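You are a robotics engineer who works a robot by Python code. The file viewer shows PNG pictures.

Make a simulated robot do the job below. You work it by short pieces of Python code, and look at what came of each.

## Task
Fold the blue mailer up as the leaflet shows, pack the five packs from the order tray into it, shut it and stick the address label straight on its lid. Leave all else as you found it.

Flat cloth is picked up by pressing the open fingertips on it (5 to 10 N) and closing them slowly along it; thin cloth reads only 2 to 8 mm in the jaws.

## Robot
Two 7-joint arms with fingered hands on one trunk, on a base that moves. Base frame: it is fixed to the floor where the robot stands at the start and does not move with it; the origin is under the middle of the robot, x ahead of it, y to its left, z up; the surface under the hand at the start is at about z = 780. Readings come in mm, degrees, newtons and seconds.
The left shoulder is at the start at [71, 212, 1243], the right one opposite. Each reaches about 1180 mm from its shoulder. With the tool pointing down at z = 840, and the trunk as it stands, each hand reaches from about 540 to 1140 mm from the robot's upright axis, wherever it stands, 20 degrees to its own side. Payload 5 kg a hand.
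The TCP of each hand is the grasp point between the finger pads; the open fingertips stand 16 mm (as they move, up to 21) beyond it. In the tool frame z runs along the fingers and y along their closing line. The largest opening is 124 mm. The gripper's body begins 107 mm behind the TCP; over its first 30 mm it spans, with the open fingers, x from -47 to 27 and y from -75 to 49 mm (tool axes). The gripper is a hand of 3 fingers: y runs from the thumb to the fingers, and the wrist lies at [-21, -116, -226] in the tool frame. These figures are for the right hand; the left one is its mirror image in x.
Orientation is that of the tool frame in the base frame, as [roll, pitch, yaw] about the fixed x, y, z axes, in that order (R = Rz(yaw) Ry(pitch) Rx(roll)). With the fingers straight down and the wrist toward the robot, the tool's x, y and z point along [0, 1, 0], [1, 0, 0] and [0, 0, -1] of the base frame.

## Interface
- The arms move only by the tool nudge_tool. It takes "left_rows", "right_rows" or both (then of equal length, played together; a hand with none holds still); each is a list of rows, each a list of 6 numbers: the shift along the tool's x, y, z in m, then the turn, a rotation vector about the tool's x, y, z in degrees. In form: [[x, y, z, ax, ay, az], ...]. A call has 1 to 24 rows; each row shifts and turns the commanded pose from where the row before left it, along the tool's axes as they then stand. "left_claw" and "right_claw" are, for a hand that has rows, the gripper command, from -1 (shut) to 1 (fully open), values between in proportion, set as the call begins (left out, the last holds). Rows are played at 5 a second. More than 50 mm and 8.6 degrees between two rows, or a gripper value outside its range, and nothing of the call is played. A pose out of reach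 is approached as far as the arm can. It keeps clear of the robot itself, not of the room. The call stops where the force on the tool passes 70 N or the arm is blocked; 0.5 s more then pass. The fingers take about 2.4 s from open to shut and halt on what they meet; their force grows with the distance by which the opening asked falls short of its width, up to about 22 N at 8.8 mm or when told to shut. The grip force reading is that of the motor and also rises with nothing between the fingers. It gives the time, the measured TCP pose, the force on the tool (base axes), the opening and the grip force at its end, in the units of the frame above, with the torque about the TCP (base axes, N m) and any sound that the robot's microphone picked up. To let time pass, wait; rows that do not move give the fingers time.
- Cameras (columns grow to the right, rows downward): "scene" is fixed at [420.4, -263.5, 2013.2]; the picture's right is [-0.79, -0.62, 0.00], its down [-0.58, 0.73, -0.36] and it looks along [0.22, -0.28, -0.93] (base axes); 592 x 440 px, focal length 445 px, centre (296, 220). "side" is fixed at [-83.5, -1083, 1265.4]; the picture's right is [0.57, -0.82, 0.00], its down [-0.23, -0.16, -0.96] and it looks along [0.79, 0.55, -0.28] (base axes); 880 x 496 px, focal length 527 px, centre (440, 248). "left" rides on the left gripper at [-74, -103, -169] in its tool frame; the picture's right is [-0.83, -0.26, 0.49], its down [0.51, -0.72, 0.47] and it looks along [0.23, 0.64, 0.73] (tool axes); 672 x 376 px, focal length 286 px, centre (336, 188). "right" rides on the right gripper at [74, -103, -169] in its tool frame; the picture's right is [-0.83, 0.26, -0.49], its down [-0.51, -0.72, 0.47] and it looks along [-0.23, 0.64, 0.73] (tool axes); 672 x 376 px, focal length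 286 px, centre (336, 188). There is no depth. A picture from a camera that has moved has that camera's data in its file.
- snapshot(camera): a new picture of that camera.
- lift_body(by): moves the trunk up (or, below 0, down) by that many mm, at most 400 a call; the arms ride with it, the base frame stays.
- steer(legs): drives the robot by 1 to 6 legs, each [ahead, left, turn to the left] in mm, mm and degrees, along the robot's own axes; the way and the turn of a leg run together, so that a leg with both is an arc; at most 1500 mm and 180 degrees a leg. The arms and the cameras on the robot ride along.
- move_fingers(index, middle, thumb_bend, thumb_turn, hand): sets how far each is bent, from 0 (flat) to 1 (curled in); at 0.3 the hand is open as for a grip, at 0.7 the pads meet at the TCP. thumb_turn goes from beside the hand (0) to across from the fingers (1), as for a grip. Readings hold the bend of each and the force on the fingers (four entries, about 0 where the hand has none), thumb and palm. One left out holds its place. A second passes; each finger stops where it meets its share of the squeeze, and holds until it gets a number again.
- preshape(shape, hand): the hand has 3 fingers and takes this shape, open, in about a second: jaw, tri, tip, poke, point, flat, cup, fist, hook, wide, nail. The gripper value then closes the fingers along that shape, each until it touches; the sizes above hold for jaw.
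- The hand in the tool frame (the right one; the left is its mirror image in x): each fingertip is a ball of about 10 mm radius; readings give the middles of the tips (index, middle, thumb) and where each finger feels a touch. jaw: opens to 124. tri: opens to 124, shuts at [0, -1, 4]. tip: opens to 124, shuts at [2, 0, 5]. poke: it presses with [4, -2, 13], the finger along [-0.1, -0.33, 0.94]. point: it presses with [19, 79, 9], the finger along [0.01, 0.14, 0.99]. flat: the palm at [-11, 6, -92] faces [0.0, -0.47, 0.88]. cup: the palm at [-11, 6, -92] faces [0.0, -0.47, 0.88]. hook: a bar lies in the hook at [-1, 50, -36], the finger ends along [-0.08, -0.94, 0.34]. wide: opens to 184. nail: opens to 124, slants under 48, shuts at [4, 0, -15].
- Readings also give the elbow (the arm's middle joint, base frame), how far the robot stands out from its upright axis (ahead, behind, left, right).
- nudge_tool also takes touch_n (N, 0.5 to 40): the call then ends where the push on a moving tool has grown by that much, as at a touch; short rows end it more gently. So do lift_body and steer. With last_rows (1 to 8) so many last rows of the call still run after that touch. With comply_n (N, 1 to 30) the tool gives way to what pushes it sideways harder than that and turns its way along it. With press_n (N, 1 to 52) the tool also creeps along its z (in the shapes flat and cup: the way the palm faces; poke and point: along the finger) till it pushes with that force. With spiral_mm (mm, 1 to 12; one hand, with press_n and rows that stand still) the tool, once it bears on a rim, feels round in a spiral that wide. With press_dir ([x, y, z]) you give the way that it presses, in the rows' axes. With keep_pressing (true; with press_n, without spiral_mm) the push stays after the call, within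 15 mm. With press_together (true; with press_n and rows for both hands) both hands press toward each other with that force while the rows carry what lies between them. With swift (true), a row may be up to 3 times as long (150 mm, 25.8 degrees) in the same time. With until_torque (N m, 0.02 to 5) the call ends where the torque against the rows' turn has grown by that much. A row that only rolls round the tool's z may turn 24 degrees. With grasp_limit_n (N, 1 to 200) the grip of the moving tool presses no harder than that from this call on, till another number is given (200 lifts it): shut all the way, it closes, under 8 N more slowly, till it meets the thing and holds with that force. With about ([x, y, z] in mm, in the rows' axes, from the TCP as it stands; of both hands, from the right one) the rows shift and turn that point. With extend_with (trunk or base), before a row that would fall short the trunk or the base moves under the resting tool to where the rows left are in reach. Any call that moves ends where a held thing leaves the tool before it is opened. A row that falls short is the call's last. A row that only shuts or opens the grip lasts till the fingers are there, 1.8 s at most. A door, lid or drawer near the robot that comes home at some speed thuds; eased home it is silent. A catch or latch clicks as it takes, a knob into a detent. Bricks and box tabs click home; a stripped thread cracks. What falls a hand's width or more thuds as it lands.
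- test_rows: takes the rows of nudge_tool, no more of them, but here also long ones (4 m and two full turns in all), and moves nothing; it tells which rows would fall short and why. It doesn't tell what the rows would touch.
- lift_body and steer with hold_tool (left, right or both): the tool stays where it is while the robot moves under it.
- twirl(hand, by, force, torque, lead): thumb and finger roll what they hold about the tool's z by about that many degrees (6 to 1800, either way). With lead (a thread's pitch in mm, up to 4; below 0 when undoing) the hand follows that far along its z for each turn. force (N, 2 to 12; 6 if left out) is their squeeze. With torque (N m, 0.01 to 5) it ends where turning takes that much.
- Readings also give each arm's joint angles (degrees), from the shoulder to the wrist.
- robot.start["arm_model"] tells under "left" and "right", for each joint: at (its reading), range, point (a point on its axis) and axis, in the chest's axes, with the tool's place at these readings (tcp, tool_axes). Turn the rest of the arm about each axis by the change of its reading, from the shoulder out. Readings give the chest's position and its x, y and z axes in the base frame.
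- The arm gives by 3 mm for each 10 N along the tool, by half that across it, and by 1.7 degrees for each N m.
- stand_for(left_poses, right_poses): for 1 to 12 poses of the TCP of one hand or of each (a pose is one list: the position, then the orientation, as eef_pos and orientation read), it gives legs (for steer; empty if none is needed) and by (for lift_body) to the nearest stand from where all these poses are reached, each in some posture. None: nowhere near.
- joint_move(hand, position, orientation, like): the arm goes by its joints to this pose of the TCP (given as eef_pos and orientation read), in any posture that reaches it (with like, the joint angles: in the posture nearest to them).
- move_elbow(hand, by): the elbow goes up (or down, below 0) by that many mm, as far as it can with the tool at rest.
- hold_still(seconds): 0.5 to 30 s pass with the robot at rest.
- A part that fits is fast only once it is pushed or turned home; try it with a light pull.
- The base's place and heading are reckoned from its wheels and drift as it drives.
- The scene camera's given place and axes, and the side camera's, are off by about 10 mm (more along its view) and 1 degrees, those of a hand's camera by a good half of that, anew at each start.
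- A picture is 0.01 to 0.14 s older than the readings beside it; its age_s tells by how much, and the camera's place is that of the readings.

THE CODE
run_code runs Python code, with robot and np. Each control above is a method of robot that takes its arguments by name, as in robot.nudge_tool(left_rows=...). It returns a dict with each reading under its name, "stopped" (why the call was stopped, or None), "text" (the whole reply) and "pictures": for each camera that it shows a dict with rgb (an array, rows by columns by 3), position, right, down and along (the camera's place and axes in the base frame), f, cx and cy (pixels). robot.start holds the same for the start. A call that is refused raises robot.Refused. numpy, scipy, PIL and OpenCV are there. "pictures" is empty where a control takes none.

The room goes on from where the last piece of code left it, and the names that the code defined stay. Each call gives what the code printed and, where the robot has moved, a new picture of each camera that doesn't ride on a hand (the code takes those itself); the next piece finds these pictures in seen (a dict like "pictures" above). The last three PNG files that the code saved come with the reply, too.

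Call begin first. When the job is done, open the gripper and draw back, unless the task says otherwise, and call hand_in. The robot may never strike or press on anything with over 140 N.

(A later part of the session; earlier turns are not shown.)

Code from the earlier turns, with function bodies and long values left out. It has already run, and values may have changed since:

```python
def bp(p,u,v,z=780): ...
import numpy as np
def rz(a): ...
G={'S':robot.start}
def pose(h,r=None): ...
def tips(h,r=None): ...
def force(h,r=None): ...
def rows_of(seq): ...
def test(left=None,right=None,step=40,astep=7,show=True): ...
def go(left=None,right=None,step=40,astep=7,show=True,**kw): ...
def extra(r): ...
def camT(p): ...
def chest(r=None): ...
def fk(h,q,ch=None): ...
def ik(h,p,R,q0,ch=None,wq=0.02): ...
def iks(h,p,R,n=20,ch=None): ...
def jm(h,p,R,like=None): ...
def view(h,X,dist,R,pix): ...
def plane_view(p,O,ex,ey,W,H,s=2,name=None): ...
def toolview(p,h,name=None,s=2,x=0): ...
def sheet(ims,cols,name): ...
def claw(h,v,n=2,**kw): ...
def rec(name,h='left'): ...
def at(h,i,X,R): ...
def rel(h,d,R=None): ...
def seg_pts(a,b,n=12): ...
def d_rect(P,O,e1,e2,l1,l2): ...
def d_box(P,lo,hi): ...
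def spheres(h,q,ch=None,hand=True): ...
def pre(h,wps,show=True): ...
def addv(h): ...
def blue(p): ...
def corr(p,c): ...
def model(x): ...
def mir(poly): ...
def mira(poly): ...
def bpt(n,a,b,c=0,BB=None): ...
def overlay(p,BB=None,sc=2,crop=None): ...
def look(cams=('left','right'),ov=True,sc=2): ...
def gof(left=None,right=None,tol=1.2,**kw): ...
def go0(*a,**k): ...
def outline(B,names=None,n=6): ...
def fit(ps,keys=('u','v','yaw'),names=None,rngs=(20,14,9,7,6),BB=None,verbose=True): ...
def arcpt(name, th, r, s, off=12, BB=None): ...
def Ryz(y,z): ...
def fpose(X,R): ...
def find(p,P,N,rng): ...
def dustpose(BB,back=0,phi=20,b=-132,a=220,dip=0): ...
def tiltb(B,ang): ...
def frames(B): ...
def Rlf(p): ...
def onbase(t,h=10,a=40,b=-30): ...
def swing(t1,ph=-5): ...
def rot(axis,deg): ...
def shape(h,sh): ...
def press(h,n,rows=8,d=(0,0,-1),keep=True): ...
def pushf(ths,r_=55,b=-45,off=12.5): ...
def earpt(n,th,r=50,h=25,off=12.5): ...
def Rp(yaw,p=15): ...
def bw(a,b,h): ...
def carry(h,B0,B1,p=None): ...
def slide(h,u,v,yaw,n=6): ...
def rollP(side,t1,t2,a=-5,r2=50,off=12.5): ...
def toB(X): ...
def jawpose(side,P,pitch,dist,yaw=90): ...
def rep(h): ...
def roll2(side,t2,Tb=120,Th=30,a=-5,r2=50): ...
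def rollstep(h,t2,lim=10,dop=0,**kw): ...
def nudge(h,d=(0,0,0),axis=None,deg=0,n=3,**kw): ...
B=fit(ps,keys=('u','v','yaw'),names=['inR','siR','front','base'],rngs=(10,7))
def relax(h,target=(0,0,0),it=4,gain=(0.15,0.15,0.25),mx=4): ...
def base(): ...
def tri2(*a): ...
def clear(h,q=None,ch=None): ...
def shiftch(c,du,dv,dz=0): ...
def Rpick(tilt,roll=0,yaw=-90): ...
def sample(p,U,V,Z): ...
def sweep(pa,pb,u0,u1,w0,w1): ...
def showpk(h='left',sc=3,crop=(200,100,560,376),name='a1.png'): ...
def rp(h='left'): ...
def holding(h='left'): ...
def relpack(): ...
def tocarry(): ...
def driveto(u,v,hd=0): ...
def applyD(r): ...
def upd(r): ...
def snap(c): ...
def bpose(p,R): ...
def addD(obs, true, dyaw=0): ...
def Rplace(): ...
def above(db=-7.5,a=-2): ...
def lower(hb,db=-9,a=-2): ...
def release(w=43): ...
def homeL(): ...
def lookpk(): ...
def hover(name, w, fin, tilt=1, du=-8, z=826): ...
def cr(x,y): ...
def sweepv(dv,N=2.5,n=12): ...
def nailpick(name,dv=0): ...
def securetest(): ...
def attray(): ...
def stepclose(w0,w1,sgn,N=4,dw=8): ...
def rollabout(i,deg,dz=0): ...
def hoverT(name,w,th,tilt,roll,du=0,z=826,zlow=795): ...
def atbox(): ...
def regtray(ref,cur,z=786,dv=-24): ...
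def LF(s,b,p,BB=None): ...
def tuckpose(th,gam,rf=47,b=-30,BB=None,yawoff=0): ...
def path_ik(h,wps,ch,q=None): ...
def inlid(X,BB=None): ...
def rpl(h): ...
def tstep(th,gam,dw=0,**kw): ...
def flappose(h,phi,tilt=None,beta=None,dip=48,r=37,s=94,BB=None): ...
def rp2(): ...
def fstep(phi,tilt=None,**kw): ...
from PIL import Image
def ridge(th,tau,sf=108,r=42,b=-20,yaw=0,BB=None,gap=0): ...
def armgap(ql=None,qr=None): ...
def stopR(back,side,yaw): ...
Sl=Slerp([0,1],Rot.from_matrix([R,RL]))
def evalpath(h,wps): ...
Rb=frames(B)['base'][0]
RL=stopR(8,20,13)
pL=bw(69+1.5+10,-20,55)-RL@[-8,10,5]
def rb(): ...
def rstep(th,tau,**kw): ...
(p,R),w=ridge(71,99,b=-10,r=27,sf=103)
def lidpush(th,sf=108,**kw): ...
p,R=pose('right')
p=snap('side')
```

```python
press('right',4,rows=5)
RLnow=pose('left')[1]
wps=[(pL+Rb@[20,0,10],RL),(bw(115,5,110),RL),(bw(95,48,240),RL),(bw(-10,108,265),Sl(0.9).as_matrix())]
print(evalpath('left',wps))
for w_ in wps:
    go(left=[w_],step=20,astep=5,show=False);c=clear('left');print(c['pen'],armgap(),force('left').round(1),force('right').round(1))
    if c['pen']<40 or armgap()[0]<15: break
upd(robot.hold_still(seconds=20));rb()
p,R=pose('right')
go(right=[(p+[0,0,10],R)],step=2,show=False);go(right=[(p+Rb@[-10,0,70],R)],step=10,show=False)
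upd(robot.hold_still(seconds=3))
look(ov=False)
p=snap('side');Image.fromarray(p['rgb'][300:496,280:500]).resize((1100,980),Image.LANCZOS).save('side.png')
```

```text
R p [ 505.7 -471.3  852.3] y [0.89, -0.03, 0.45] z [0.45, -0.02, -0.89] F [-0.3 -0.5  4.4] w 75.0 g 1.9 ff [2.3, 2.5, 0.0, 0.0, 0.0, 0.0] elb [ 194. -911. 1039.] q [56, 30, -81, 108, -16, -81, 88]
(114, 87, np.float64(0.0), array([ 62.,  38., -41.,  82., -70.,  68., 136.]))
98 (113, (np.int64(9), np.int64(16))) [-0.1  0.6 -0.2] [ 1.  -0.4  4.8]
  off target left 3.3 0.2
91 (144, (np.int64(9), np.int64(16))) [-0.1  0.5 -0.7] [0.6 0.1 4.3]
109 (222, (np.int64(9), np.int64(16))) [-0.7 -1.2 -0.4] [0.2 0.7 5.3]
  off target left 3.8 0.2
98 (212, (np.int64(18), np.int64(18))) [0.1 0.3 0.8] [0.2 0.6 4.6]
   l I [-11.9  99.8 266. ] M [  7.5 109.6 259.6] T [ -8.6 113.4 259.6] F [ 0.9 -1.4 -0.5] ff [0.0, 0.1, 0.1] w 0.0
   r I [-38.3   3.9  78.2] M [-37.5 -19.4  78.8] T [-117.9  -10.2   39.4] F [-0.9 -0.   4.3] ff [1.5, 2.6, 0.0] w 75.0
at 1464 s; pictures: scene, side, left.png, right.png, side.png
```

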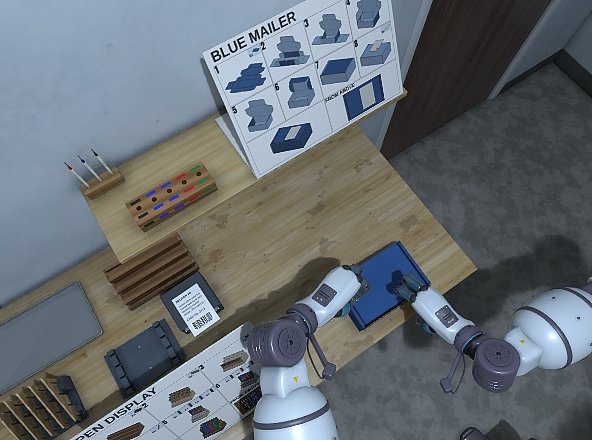

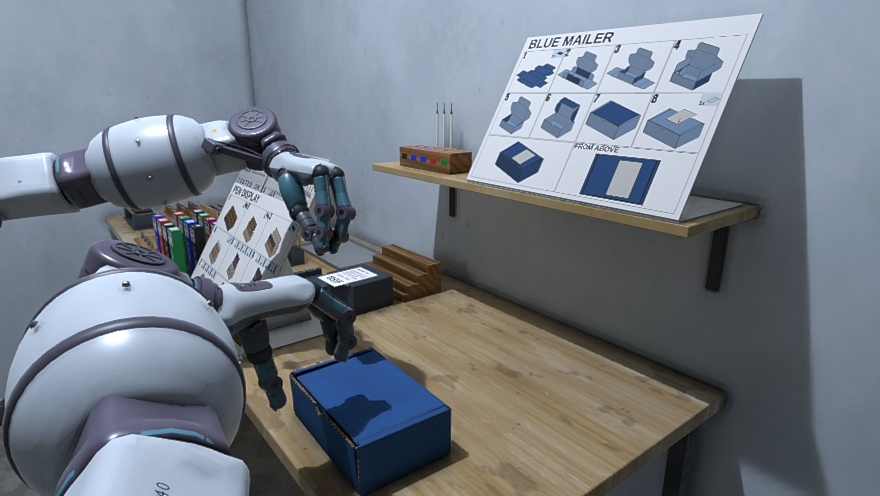

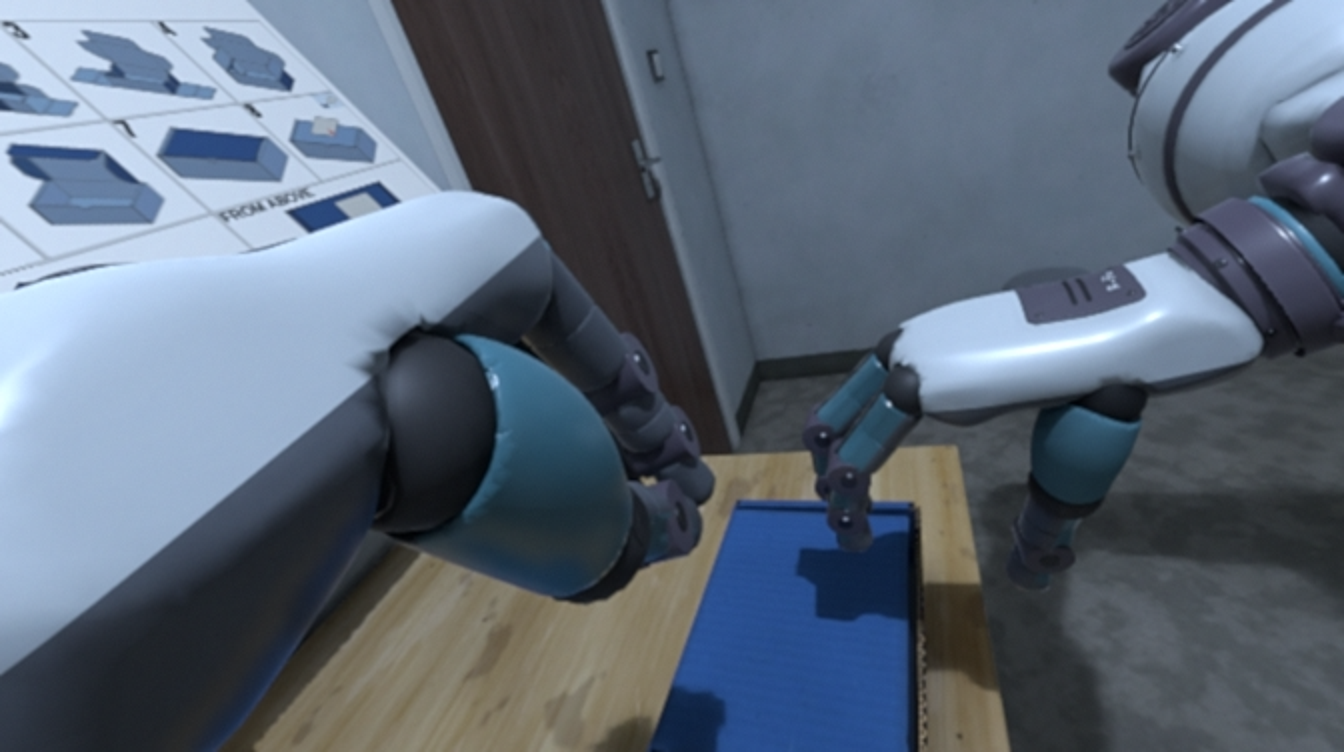

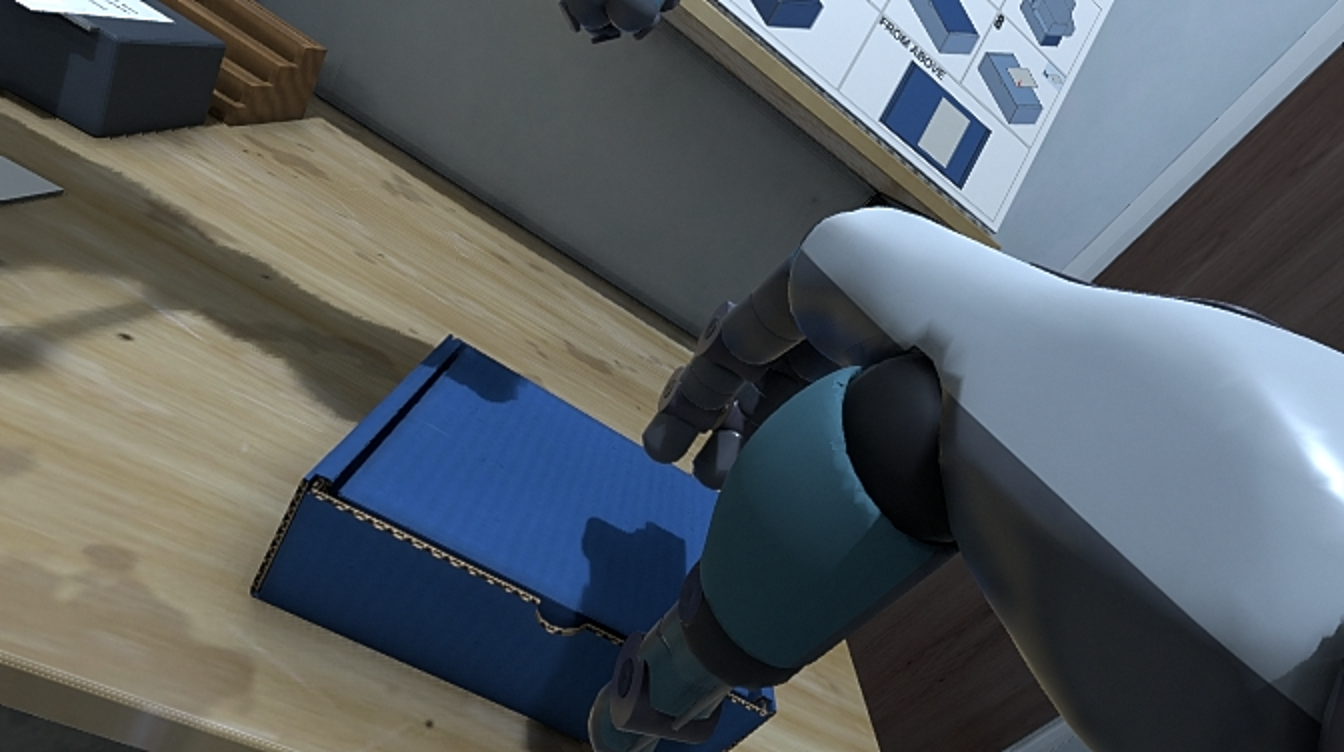

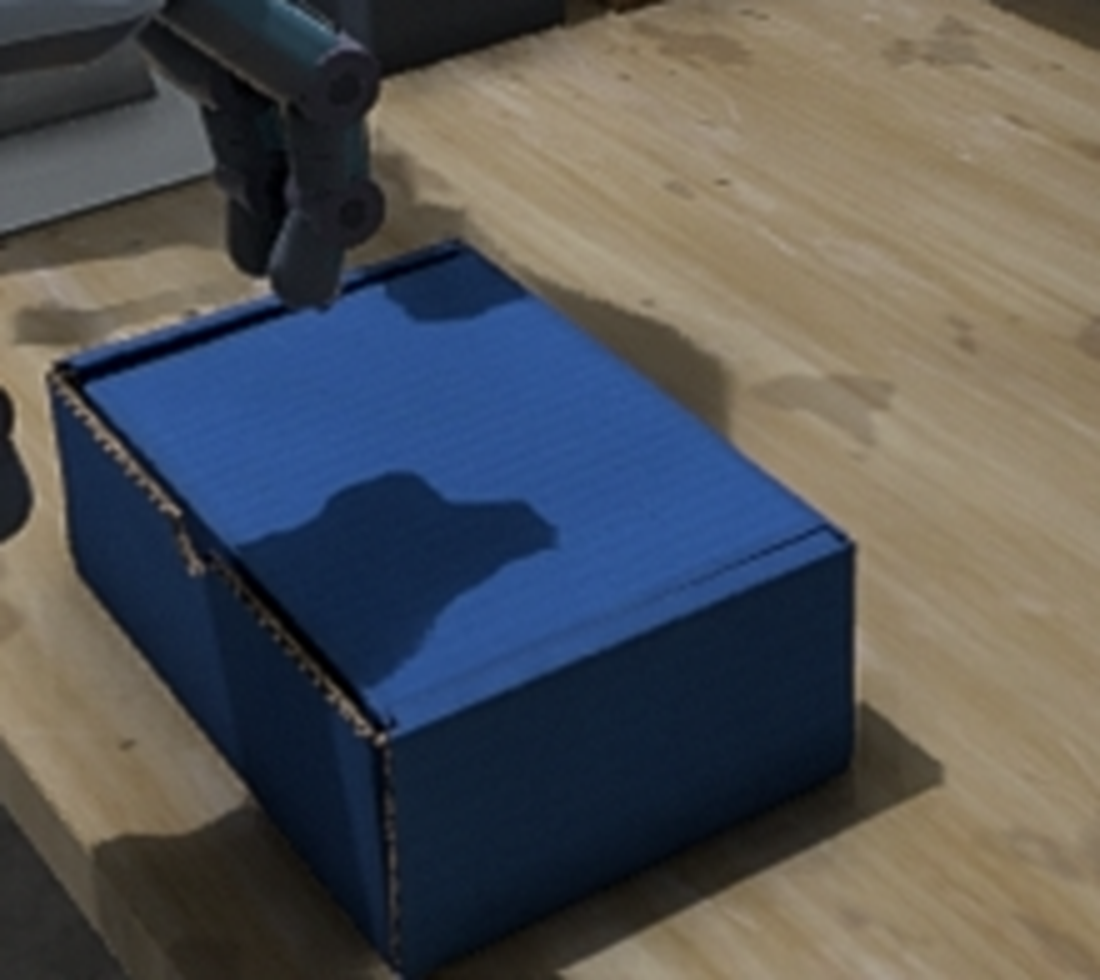

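```python
a=G['lab2'];b=G['lab3']
pts={'FL':((638,41),(100,79)),'BL':((765,41),(217,18)),'BR':((799,106),(296,52)),'FR':((671,113),(193,121))}
for k,(x,y) in pts.items():
    print(k,tri2((a,x[0]/2,x[1]/2),(b,y[0]/2,y[1]/2)))
Image.fromarray(a['rgb'][0:140,270:470]).resize((1200,840),Image.LANCZOS).save('a.png')
Image.fromarray(b['rgb'][0:140,20:220]).resize((1200,840),Image.LANCZOS).save('b.png')
c=G['lab1'];Image.fromarray(c['rgb']).resize((1344,752),Image.LANCZOS).save('c.png')
```

```text
FL (array([728.9,   5.3, 855.6]), np.float64(1.0))
BL (array([862.4,  33.4, 836.5]), np.float64(1.0))
BR (array([839.9, -73.9, 861. ]), np.float64(0.1))
FR (array([742.9, -52.4, 838.5]), np.float64(0.1))
at 1464 s; pictures: a.png, b.png, c.png
```

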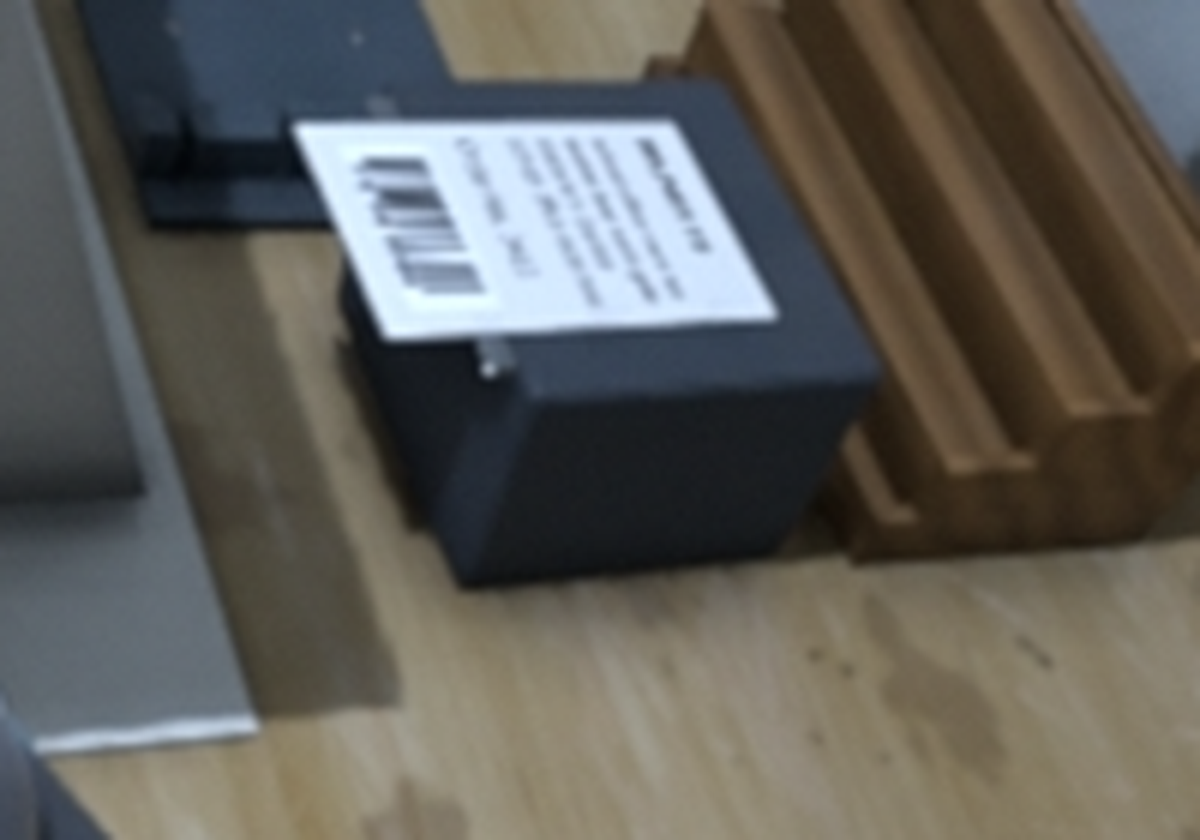

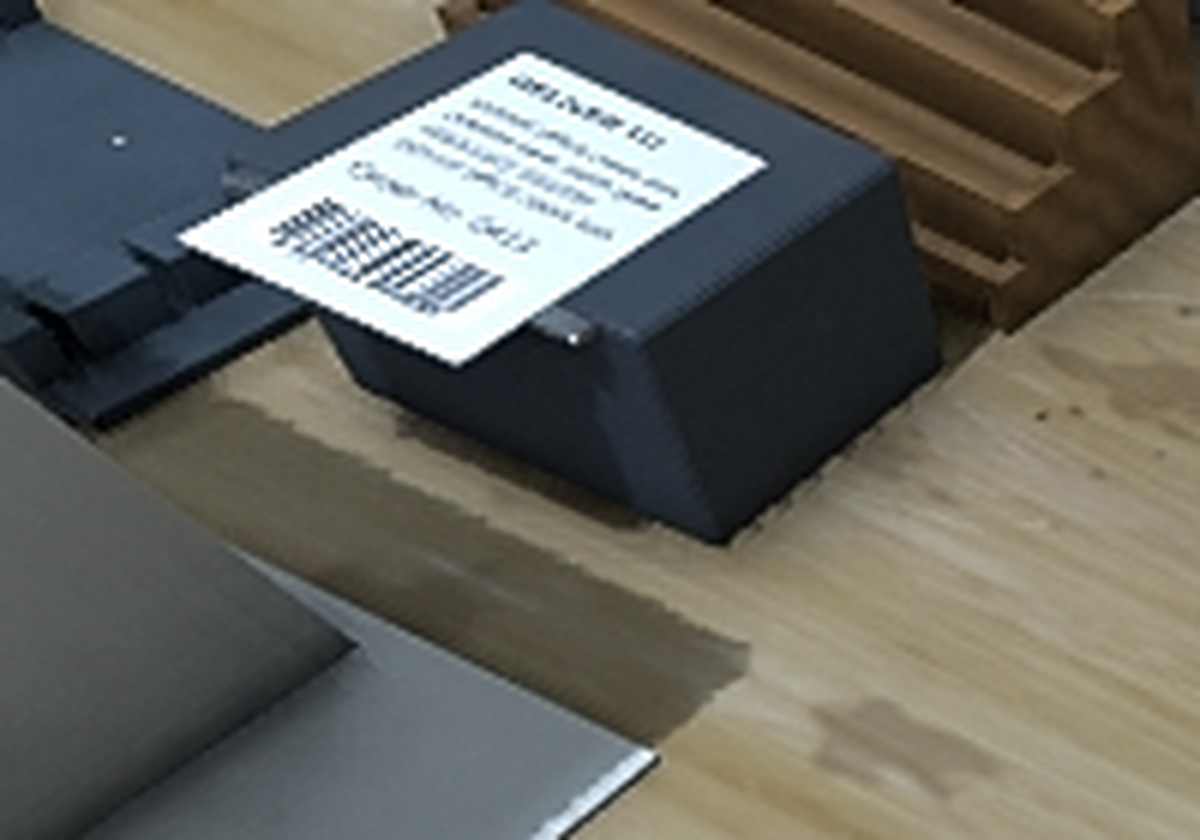

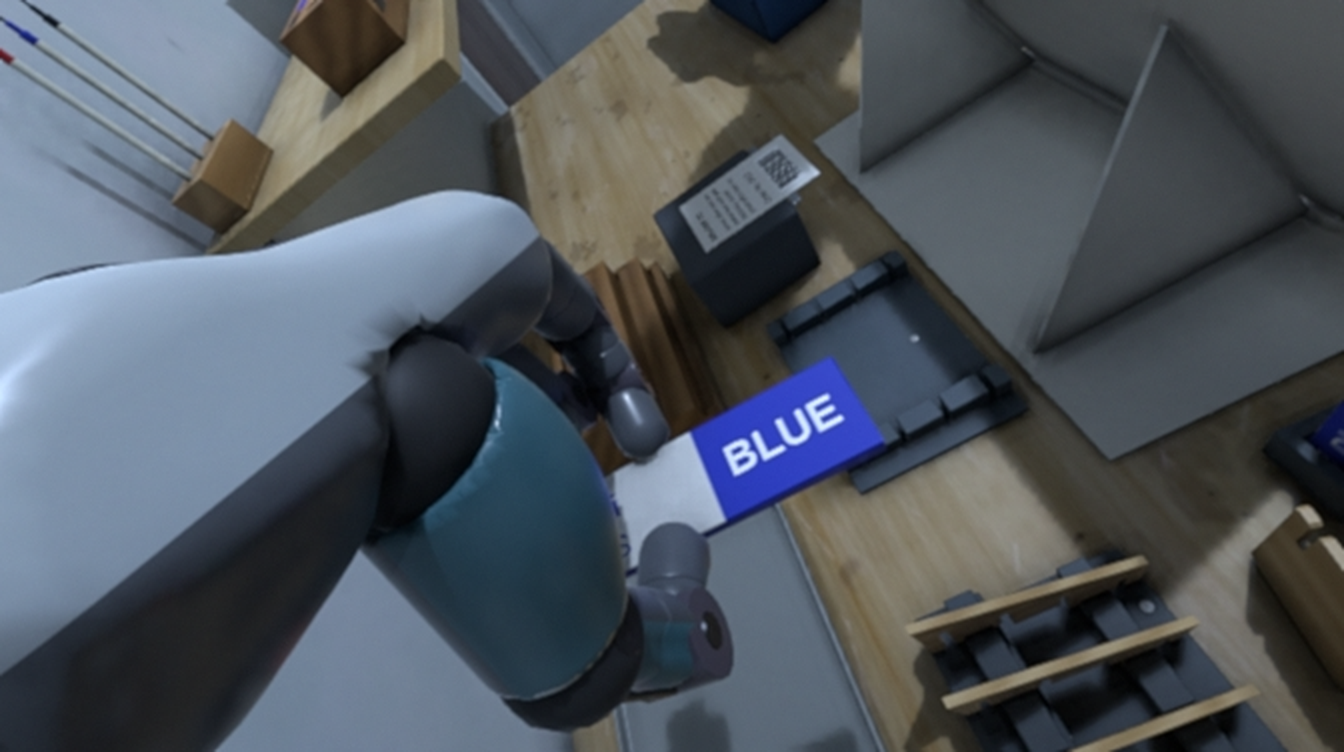

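```python
pa={'FL':(270+292/6,123/6),'BL':(270+672/6,120/6),'BR':(270+779/6,318/6),'FR':(270+388/6,338/6)}
pb={'FL':(20+178/6,238/6),'BL':(20+524/6,52/6),'BR':(20+769/6,163/6),'FR':(20+458/6,366/6)}
pc={'FL':(410,86.5),'BL':(354,126),'BR':(340,103),'FR':(390.5,67.5)}
for k in pa:
    print(k,tri2((a,*pa[k]),(b,*pb[k]),(c,*pc[k])),[bp(x,*y[k],848).round(1) for x,y in((a,pa),(b,pb),(c,pc))])
print('disp bottom FR',bp(a,270+462/6,587/6,780),bp(b,20+722/6,545/6,780),'BR',bp(a,270+775/6,553/6,780),bp(b,20+942/6,365/6,780),'FL',bp(b,20+360/6,385/6,780))
for z in(840,845,850):print(z,'top FR',bp(a,270+538/6,402/6,z).round(),bp(b,20+640/6,345/6,z).round(),'top BR',bp(a,270+880/6,380/6,z).round(),bp(b,20+893/6,158/6,z).round())
print('plate corner',bp(a,270+258/6,730/6,782),bp(b,20+660/6,760/6,782),'gusset',bp(a,270+145/6,495/6,783),bp(b,20+357/6,645/6,783))
print(base(),chest()[0] if isinstance(chest(),tuple) else chest())
```

```text
FL (array([725.2,   2.8, 857.5]), np.float64(3.8)) [array([733.2,  17.4, 848. ]), array([733.4,  14.1, 848. ]), array([719.3,  -6.7, 848. ])]
BL (array([838. ,   5.3, 857.4]), np.float64(4.4)) [array([851.4,  20.5, 848. ]), array([849. ,  17.5, 848. ]), array([834.9,  -2.3, 848. ])]
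BR (array([839.3, -72.7, 858.5]), np.float64(3.4)) [array([853.3, -59.6, 848. ]), array([851.2, -60.8, 848. ]), array([837.3, -84.3, 848. ])]
FR (array([727.5, -73.7, 857.3]), np.float64(3.5)) [array([736. , -62.4, 848. ]), array([734.8, -64.3, 848. ]), array([722.2, -84.8, 848. ])]
disp bottom FR [767.9 -85.9 780. ] [766.5 -89.6 780. ] BR [875.2 -83.  780. ] [871.4 -86.1 780. ] FL [762.5  27.4 780. ]
840 top FR [775. -78. 840.] [774. -80. 840.] top BR [884. -76. 840.] [885. -74. 840.]
845 top FR [772. -83. 845.] [770. -86. 845.] top BR [878. -81. 845.] [880. -79. 845.]
850 top FR [768. -88. 850.] [766. -91. 850.] top BR [873. -86. 850.] [874. -85. 850.]
plate corner [ 693.5 -129.2  782. ] [ 690.9 -132.7  782. ] gusset [683.  -47.1 783. ] [682.4 -48.7 783. ]
[-159.  -518.3    3.6] [-154.5 -514.2 1359.4]
at 1464 s; pictures: none, as the robot has not moved
```

```python
def Rlab(psi,pitch=10):
    z=np.array([np.cos(np.radians(psi))*np.cos(np.radians(pitch)),np.sin(np.radians(psi))*np.cos(np.radians(pitch)),-np.sin(np.radians(pitch))])
    y=np.array([0,0,-1.]);y-=z*(y@z);y/=np.linalg.norm(y);return np.array([np.cross(y,z),y,z]).T
def chat(u,v,hd,dz=0):
    c0,A=chest();b=base();Rr=rz(hd-b[2]);return (np.array([u,v,0])+Rr@(c0-np.array([b[0],b[1],0]))+[0,0,dz],Rr@A)
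print(chest())
Pp=np.array([743,-50,853.])
for (u,v,hd) in((-159,-518,3.6),(-80,-400,5),(-40,-400,10),(-40,-300,5),(-40,-500,20)):
  for psi in(45,55):
    ch=chat(u,v,hd,-40);R=Rlab(psi);best=None
    for seed in([40,30,-40,80,0,0,-90],[40,30,-40,80,-90,30,0],[40,30,-40,80,-150,0,60],[40,30,-40,80,60,-30,-150]):
        q=np.array(seed,float)
        for k in range(3): q,e=ik('right',Pp,R,q,ch)
        c=clear('right',q,ch)
        print((u,v,hd),psi,q.round(),round(e,1),c['pen'],c['table'],c['shelf'])
```

```text
(array([-154.5, -514.2, 1359.4]), array([[ 1. , -0.1,  0.2],
       [ 0.1,  1. ,  0. ],
       [-0.2,  0. ,  1. ]]))
(-159, -518, 3.6) 45 [  80.  -20.  -93.   25.   68.  -29. -169.] 30.8 1 63 210
(-159, -518, 3.6) 45 [  80.  -20.  -90.   24. -113.   29.    9.] 30.7 2 63 209
(-159, -518, 3.6) 45 [  80.  -20.  -90.   24. -113.   29.    9.] 30.7 2 63 209
(-159, -518, 3.6) 45 [  80.  -20.  -93.   25.   68.  -29. -169.] 30.8 1 63 210
(-159, -518, 3.6) 55 [  87.  -19. -117.   30.   90.  -21. -169.] 47.6 6 62 211
(-159, -518, 3.6) 55 [ 80. -20. -90.  21. -94.  29. -16.] 30.9 17 63 186
(-159, -518, 3.6) 55 [ 80. -20. -90.  21. -94.  29. -16.] 30.9 17 63 186
(-159, -518, 3.6) 55 [  87.  -19. -117.   30.   90.  -21. -169.] 47.6 6 62 211
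(-80, -400, 5) 45 [  69.    2.  -74.   65.   36.  -46. -155.] 0.0 -23 57 192
(-80, -400, 5) 45 [  62.   -0.  -62.   65. -150.   51.   17.] 0.0 -23 57 192
(-80, -400, 5) 45 [  67.    2.  -71.   65. -145.   48.   23.] 0.0 -23 57 192
(-80, -400, 5) 45 [  63.    0.  -64.   65.   32.  -50. -161.] 0.0 -23 57 192
(-80, -400, 5) 55 [  73.    5.  -80.   63.   52.  -40. -169.] 0.0 2 57 167
(-80, -400, 5) 55 [  65.    2.  -65.   63. -135.   47.    2.] 0.0 2 57 167
(-80, -400, 5) 55 [  68.    4.  -71.   63. -132.   44.    6.] 0.0 2 57 167
(-80, -400, 5) 55 [  73.    5.  -80.   63.   52.  -40. -169.] 0.0 2 57 167
(-40, -400, 10) 45 [  67.   10.  -75.   76.   31.  -50. -145.] 0.0 -23 57 192
(-40, -400, 10) 45 [  57.    6.  -58.   76. -155.   56.   22.] 0.0 -23 57 192
(-40, -400, 10) 45 [  64.    9.  -70.   76. -150.   52.   31.] 0.0 -23 57 192
(-40, -400, 10) 45 [  59.    7.  -62.   76.   26.  -55. -155.] 0.0 -23 57 192
(-40, -400, 10) 55 [  70.   13.  -78.   75.   44.  -44. -159.] 0.0 2 57 167
(-40, -400, 10) 55 [  60.    9.  -61.   75. -143.   52.    9.] 0.0 2 57 167
(-40, -400, 10) 55 [  67.   12.  -73.   75. -138.   46.   18.] 0.0 2 57 167
(-40, -400, 10) 55 [  61.   10.  -64.   75.   39.  -50. -169.] 0.0 2 57 167
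(-40, -300, 5) 45 [  68.   17.  -79.   83.   35.  -48. -147.] 0.0 -23 57 192
(-40, -300, 5) 45 [  54.   11.  -58.   83. -151.   56.   16.] 0.0 -23 57 192
(-40, -300, 5) 45 [  64.   16.  -72.   83. -146.   51.   28.] 0.0 -23 57 192
(-40, -300, 5) 45 [  57.   13.  -62.   83.   31.  -55. -160.] 0.0 -23 57 192
(-40, -300, 5) 55 [  70.   19.  -80.   81.   48.  -42. -163.] 0.0 2 57 167
(-40, -300, 5) 55 [  58.   14.  -61.   81. -138.   52.    4.] 0.0 2 57 167
(-40, -300, 5) 55 [  67.   18.  -74.   81. -133.   45.   13.] 0.0 2 57 167
(-40, -300, 5) 55 [  65.   17.  -72.   81.   46.  -47. -169.] 0.0 2 57 167
(-40, -500, 20) 45 [  67.    9.  -70.   69.   27.  -52. -142.] 0.0 -23 57 192
(-40, -500, 20) 45 [  59.    5.  -57.   69. -159.   55.   28.] 0.0 -23 57 192
(-40, -500, 20) 45 [  65.    8.  -66.   69. -154.   53.   35.] 0.0 -23 57 192
(-40, -500, 20) 45 [  61.    6.  -60.   69.   23.  -55. -149.] 0.0 -23 57 192
(-40, -500, 20) 55 [  69.   12.  -73.   69.   39.  -45. -154.] 0.0 2 57 167
(-40, -500, 20) 55 [  61.    9.  -58.   69. -147.   51.   15.] 0.0 2 57 167
(-40, -500, 20) 55 [  67.   11.  -69.   69. -143.   47.   23.] 0.0 2 57 167
(-40, -500, 20) 55 [  63.    9.  -61.   69.   34.  -50. -163.] 0.0 2 57 167
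at 1464 s; pictures: none, as the robot has not moved
```

```python
p,R=pose('right')
go(right=[(p+Rb@[0,-60,70],R)],step=15,show=False)
def tt(h='right'):
    p,R=pose(h);t=[(R.T@(np.array(x)-p)).round(1) for x in tips(h)];S=G['S']
    d=t[0]-t[2]
    print('I',t[0],'M',t[1],'T',t[2],'d',np.linalg.norm(d).round(1),'tilt',np.degrees(np.arctan2(-d[2],d[1])).round(),'roll',np.degrees(np.arctan2(d[0],np.hypot(d[1],d[2]))).round(),S[h+'_bend'],S[h+'_finger forces'],S[h+'_width'],S[h+'_shape'])
shape('right','tip');tt()
claw('right',-0.6,2,grasp_limit_n=8);tt()
claw('right',-1,3);tt()
claw('right',-0.5,2);tt()
def mf(h='right',**kw):
    r=upd(robot.move_fingers(hand=h,**kw));tt(h);return r
mf(thumb_bend=0.45,index=0.75)
mf(index=0.8)
mf(index=0.85)
mf(index=0.9)
look(('left',),ov=False)
```

```text
I [ 0.2 70.9  3.2] M [-13.3  -4.1 -56.5] T [ -0.4 -71.7   1.7] d 142.6 tilt -1.0 roll 0.0 [0.31, 0.93, 0.3, 0.97] [0.0, 0.0, 0.0, 0.1, 0.1, 0.0] 116.0 tip
I [ 1.8 20.   5.1] M [-13.4  -3.9 -57.7] T [ -0.4 -22.3   2.9] d 42.4 tilt -3.0 roll 3.0 [0.63, 0.93, 0.61, 1.0] [0.0, 0.0, 0.1, 0.0, 0.1, 0.1] 26.6 tip
I [3.4 8.4 6.5] M [-12.7  -5.6 -63.1] T [-0.  -7.   4.8] d 15.9 tilt -6.0 roll 12.0 [0.68, 0.97, 0.7, 1.0] [0.0, 0.0, 0.1, 0.0, 0.0, 0.0] 0.0 tip
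I [ 1.1 24.6  5.1] M [-11.6  -4.4 -56.4] T [ -0.4 -26.9   2.7] d 51.6 tilt -3.0 roll 2.0 [0.59, 0.93, 0.6, 1.0] [0.0, 0.0, 0.1, 0.0, 0.0, 0.1] 32.2 tip
I [6.9 6.  0.1] M [-11.6  -4.4 -56.4] T [ -3.  -47.1   2.4] d 54.1 tilt 2.0 roll 11.0 [0.72, 0.93, 0.51, 1.0] [0.0, 0.1, 0.1, 0.1, 0.0, 0.1] 39.3 fingers
I [  8.1 -10.8 -10. ] M [-11.6  -4.4 -56.4] T [ -3.2 -49.5   2.7] d 42.3 tilt 18.0 roll 16.0 [0.78, 0.93, 0.52, 1.0] [0.1, 0.1, 0.0, 0.0, 0.0, 0.0] 28.5 fingers
I [  8.8 -14.5 -18.8] M [-11.6  -4.4 -56.4] T [ -2.1 -50.1   3.1] d 43.2 tilt 32.0 roll 15.0 [0.81, 0.93, 0.41, 1.0] [0.1, 0.0, 0.0, 0.0, 0.1, 0.1] 27.2 fingers
I [  6.5 -18.4 -25.4] M [-11.6  -4.4 -56.4] T [  2.  -52.1   2.9] d 44.2 tilt 40.0 roll 6.0 [0.83, 0.93, 0.39, 1.0] [0.0, 0.1, 0.0, 0.0, 0.0, 0.0] 29.7 fingers
at 1481 s; pictures: scene, side, left.png
```

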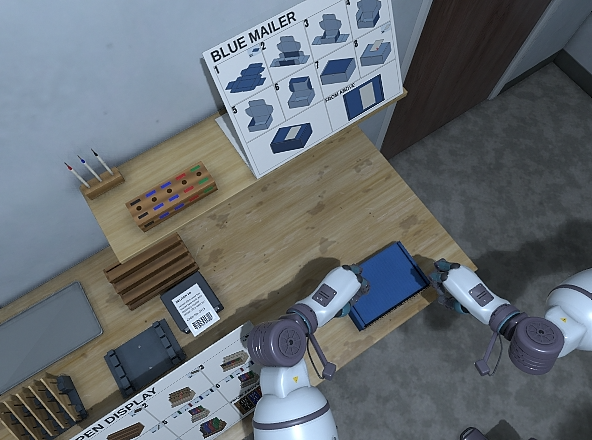

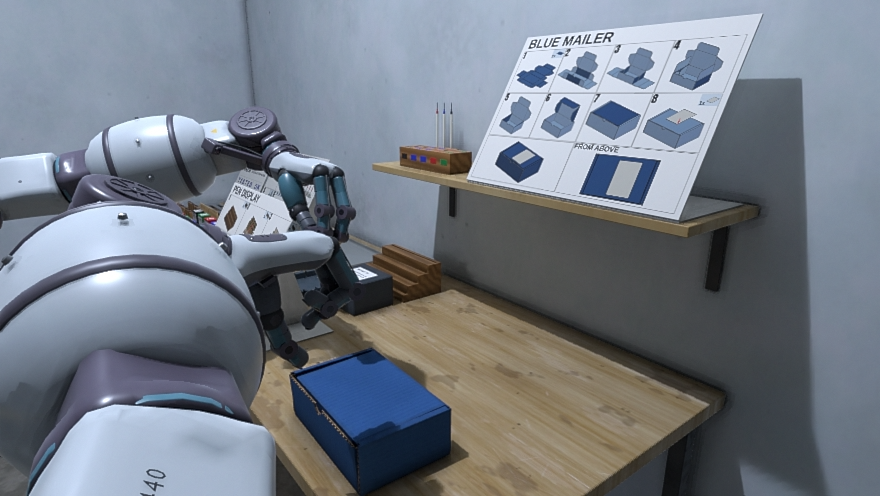

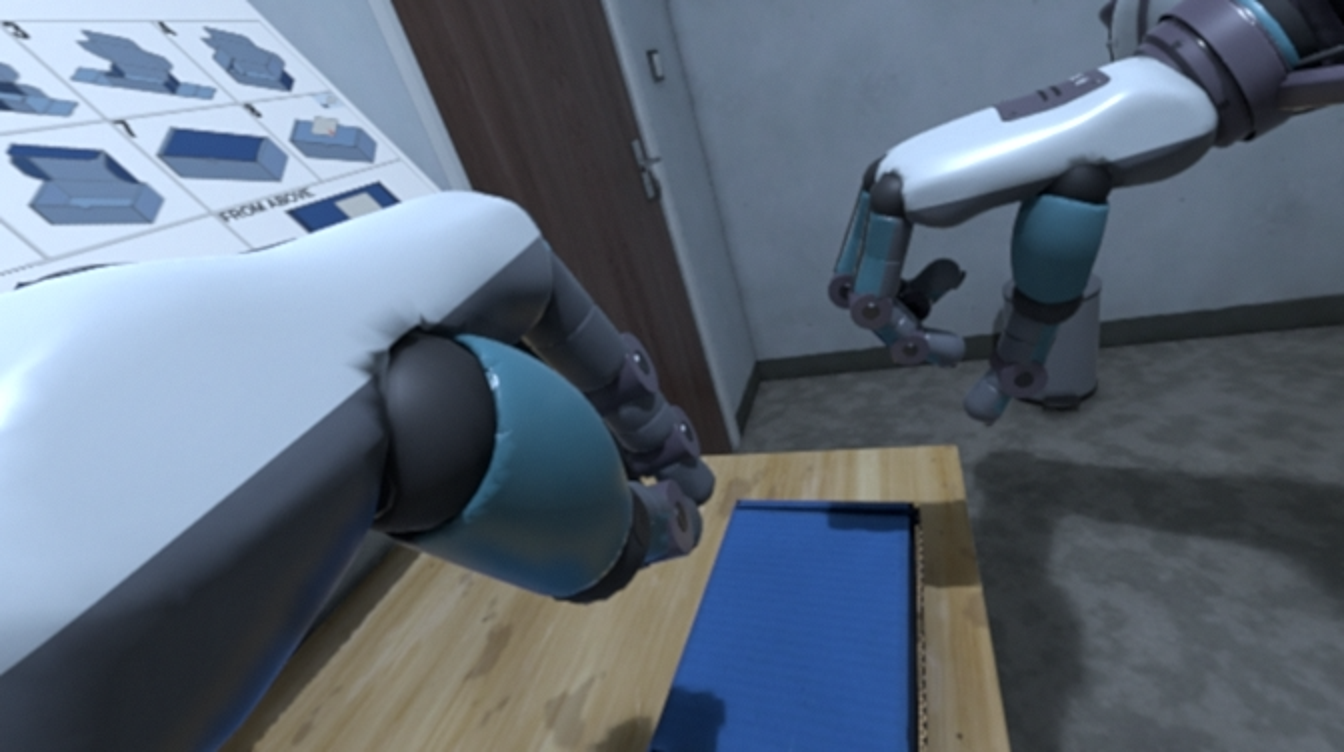

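```python
def settle(h='right'): upd(robot.hold_still(seconds=1.0));tt(h)
mf(index=0.76);settle()
mf(thumb_turn=0.93);settle()
mf(thumb_bend=0.55);settle()
mf(thumb_bend=0.62);settle()
mf(thumb_bend=0.75);settle()
print(G['S']['right_grip_force'],G['S']['right_touch'])
look(ov=False)
p=G['left'];Image.fromarray(p['rgb'][80:240,400:560]).resize((960,960),Image.LANCZOS).save('left.png')
```

```text
I [  7.7 -17.1 -27. ] M [-11.6  -4.4 -56.4] T [  2.  -52.9   3. ] d 47.1 tilt 40.0 roll 7.0 [0.83, 0.93, 0.38, 1.0] [0.0, 0.1, 0.0, 0.0, 0.0, 0.0] 33.1 fingers
I [  8.5 -14.8 -22.1] M [-11.6  -4.4 -56.4] T [  2.  -52.9   3. ] d 46.1 tilt 33.0 roll 8.0 [0.82, 0.93, 0.39, 1.0] [0.1, 0.1, 0.0, 0.0, 0.0, 0.1] 30.9 fingers
I [  7.6 -12.8 -17.2] M [-11.6  -4.4 -56.4] T [  4.7 -53.4   3.1] d 45.5 tilt 27.0 roll 4.0 [0.8, 0.93, 0.39, 1.0] [0.0, 0.0, 0.0, 0.1, 0.1, 0.1] 29.9 fingers
I [  7.2 -10.8 -13. ] M [-11.6  -4.4 -56.4] T [  6.8 -52.7   3.3] d 45.0 tilt 21.0 roll 1.0 [0.79, 0.93, 0.38, 0.99] [0.1, 0.0, 0.0, 0.1, 0.0, 0.0] 30.1 fingers
I [ 8.  -9.3 -8.9] M [-11.6  -4.4 -56.4] T [ 13.1 -35.8   4.1] d 30.0 tilt 26.0 roll -10.0 [0.77, 0.93, 0.57, 0.95] [0.0, 0.0, 0.1, 0.0, 0.0, 0.1] 16.5 fingers
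I [ 8.  -5.7 -6.5] M [-11.6  -4.4 -56.4] T [ 11.9 -37.    3.6] d 33.1 tilt 18.0 roll -7.0 [0.76, 0.93, 0.57, 0.95] [0.1, 0.0, 0.1, 0.0, 0.0, 0.0] 18.2 fingers
I [ 8.  -5.7 -6.5] M [-11.6  -4.4 -56.4] T [ 11.1 -26.7   3.6] d 23.5 tilt 26.0 roll -8.0 [0.76, 0.93, 0.62, 0.96] [0.1, 0.1, 0.0, 0.1, 0.0, 0.0] 7.3 fingers
I [ 8.  -5.7 -6.5] M [-11.6  -4.4 -56.4] T [ 10.8 -25.5   4.3] d 22.7 tilt 29.0 roll -7.0 [0.76, 0.93, 0.62, 0.96] [0.0, 0.0, 0.0, 0.0, 0.0, 0.0] 7.2 fingers
I [ 8.3 -4.5 -4.8] M [-11.6  -4.4 -56.4] T [ 10.8 -18.5   4.5] d 17.0 tilt 34.0 roll -8.0 [0.75, 0.93, 0.67, 0.97] [0.1, 0.1, 0.0, 0.0, 0.0, 0.0] 2.1 fingers
I [ 8.3 -4.5 -4.8] M [-11.6  -4.4 -56.4] T [ 10.9 -17.2   3.7] d 15.5 tilt 34.0 roll -10.0 [0.75, 0.93, 0.67, 0.97] [0.0, 0.0, 0.0, 0.0, 0.0, 0.0] 1.9 fingers
Traceback (most recent call last):
  File "code195", line 7, in <module>
    print(G['S']['right_grip_force'],G['S']['right_touch'])
                                     ~~~~~~^^^^^^^^^^^^^^^
KeyError: 'right_touch'
at 1495 s; pictures: scene, side
```

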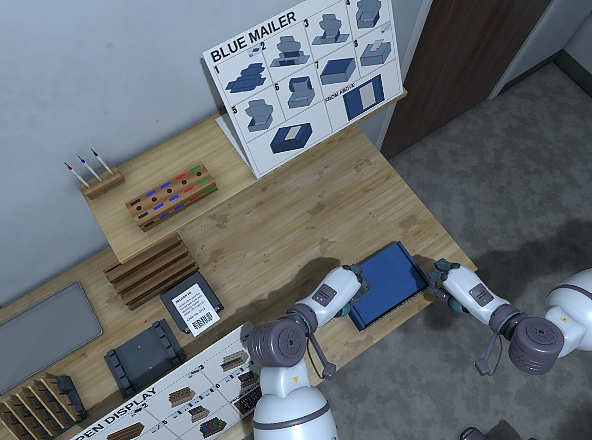

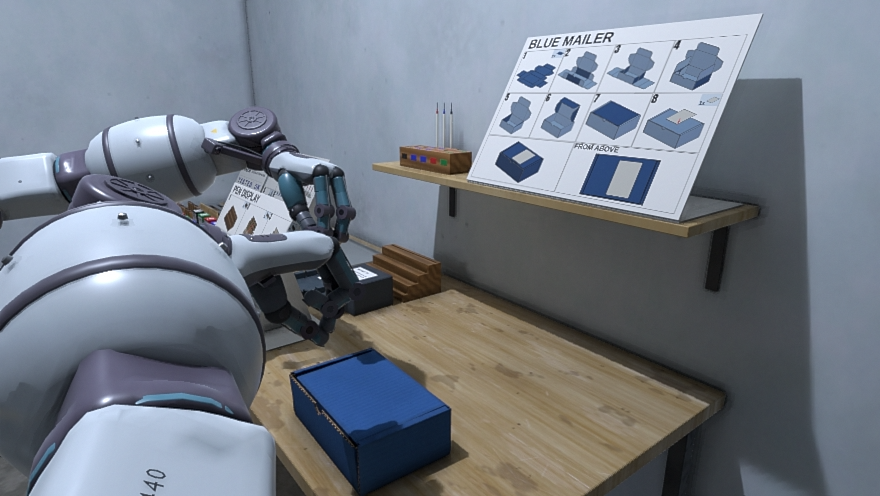

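```python
print(G['S']['right_grip_force'])
look(ov=False)
p=G['left'];Image.fromarray(p['rgb'][80:240,400:560]).resize((960,960),Image.LANCZOS).save('left.png')
print(G['S']['text'])
```

```text
0.2
clock: 1494.9
left_eef_pos: [417.3, -546.7, 1045.9]
left_orientation: [154.1, 17.0, -0.4]
left_contact_force: [0.9, -0.6, -0.5]
left_mean force: [-0.01, -0.02, 0.19]
left_torque: [-0.01, -0.01, 0.0]
left_width: 0.0
left_grip_force: 14.2
left_shape: jaw
left_bend: [0.7, 0.71, 0.7, 1.0]
left_finger forces: [0.0, 0.1, 0.0, 0.0, 0.0, 0.1]
left_fingertips: [[-8.5, 6.4, 4.3], [14.0, 4.5, 3.2], [0.9, -5.6, 2.8]]
left_joint angles: [61.9, 37.5, -41.8, 80.7, -69.6, 67.9, 135.3]
left_elbow: [134.0, -78.8, 1113.9]
right_eef_pos: [293.3, -684.7, 992.9]
right_orientation: [153.5, 0.2, 69.3]
right_contact_force: [0.3, -0.1, -0.2]
right_mean force: [-0.16, 0.41, -0.29]
right_torque: [0.0, 0.01, 0.06]
right_width: 1.9
right_grip_force: 0.2
right_shape: fingers
right_bend: [0.75, 0.93, 0.67, 0.97]
right_finger forces: [0.0, 0.0, 0.0, 0.0, 0.0, 0.0]
right_fingertips: [[8.3, -4.5, -4.8], [-11.6, -4.4, -56.4], [10.9, -17.2, 3.7]]
right_joint angles: [62.1, 38.6, -73.9, 124.4, -5.0, -88.7, 80.2]
right_elbow: [-127.5, -1013.6, 1102.7]
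trunk travel left (down, up): [-537.0, 27.0]
robot x, y, heading: [-320.5, -464.1, -15.1]
stands out: [805.0, 260.0, 580.0, 568.0]
chest position: [-313.6, -460.9, 1357.5]
chest axes: [[0.9399, -0.2562, -0.2257], [0.263, 0.9648, 0.0], [0.2178, -0.0593, 0.9742]]
at 1498 s; pictures: right.png, left.png
```

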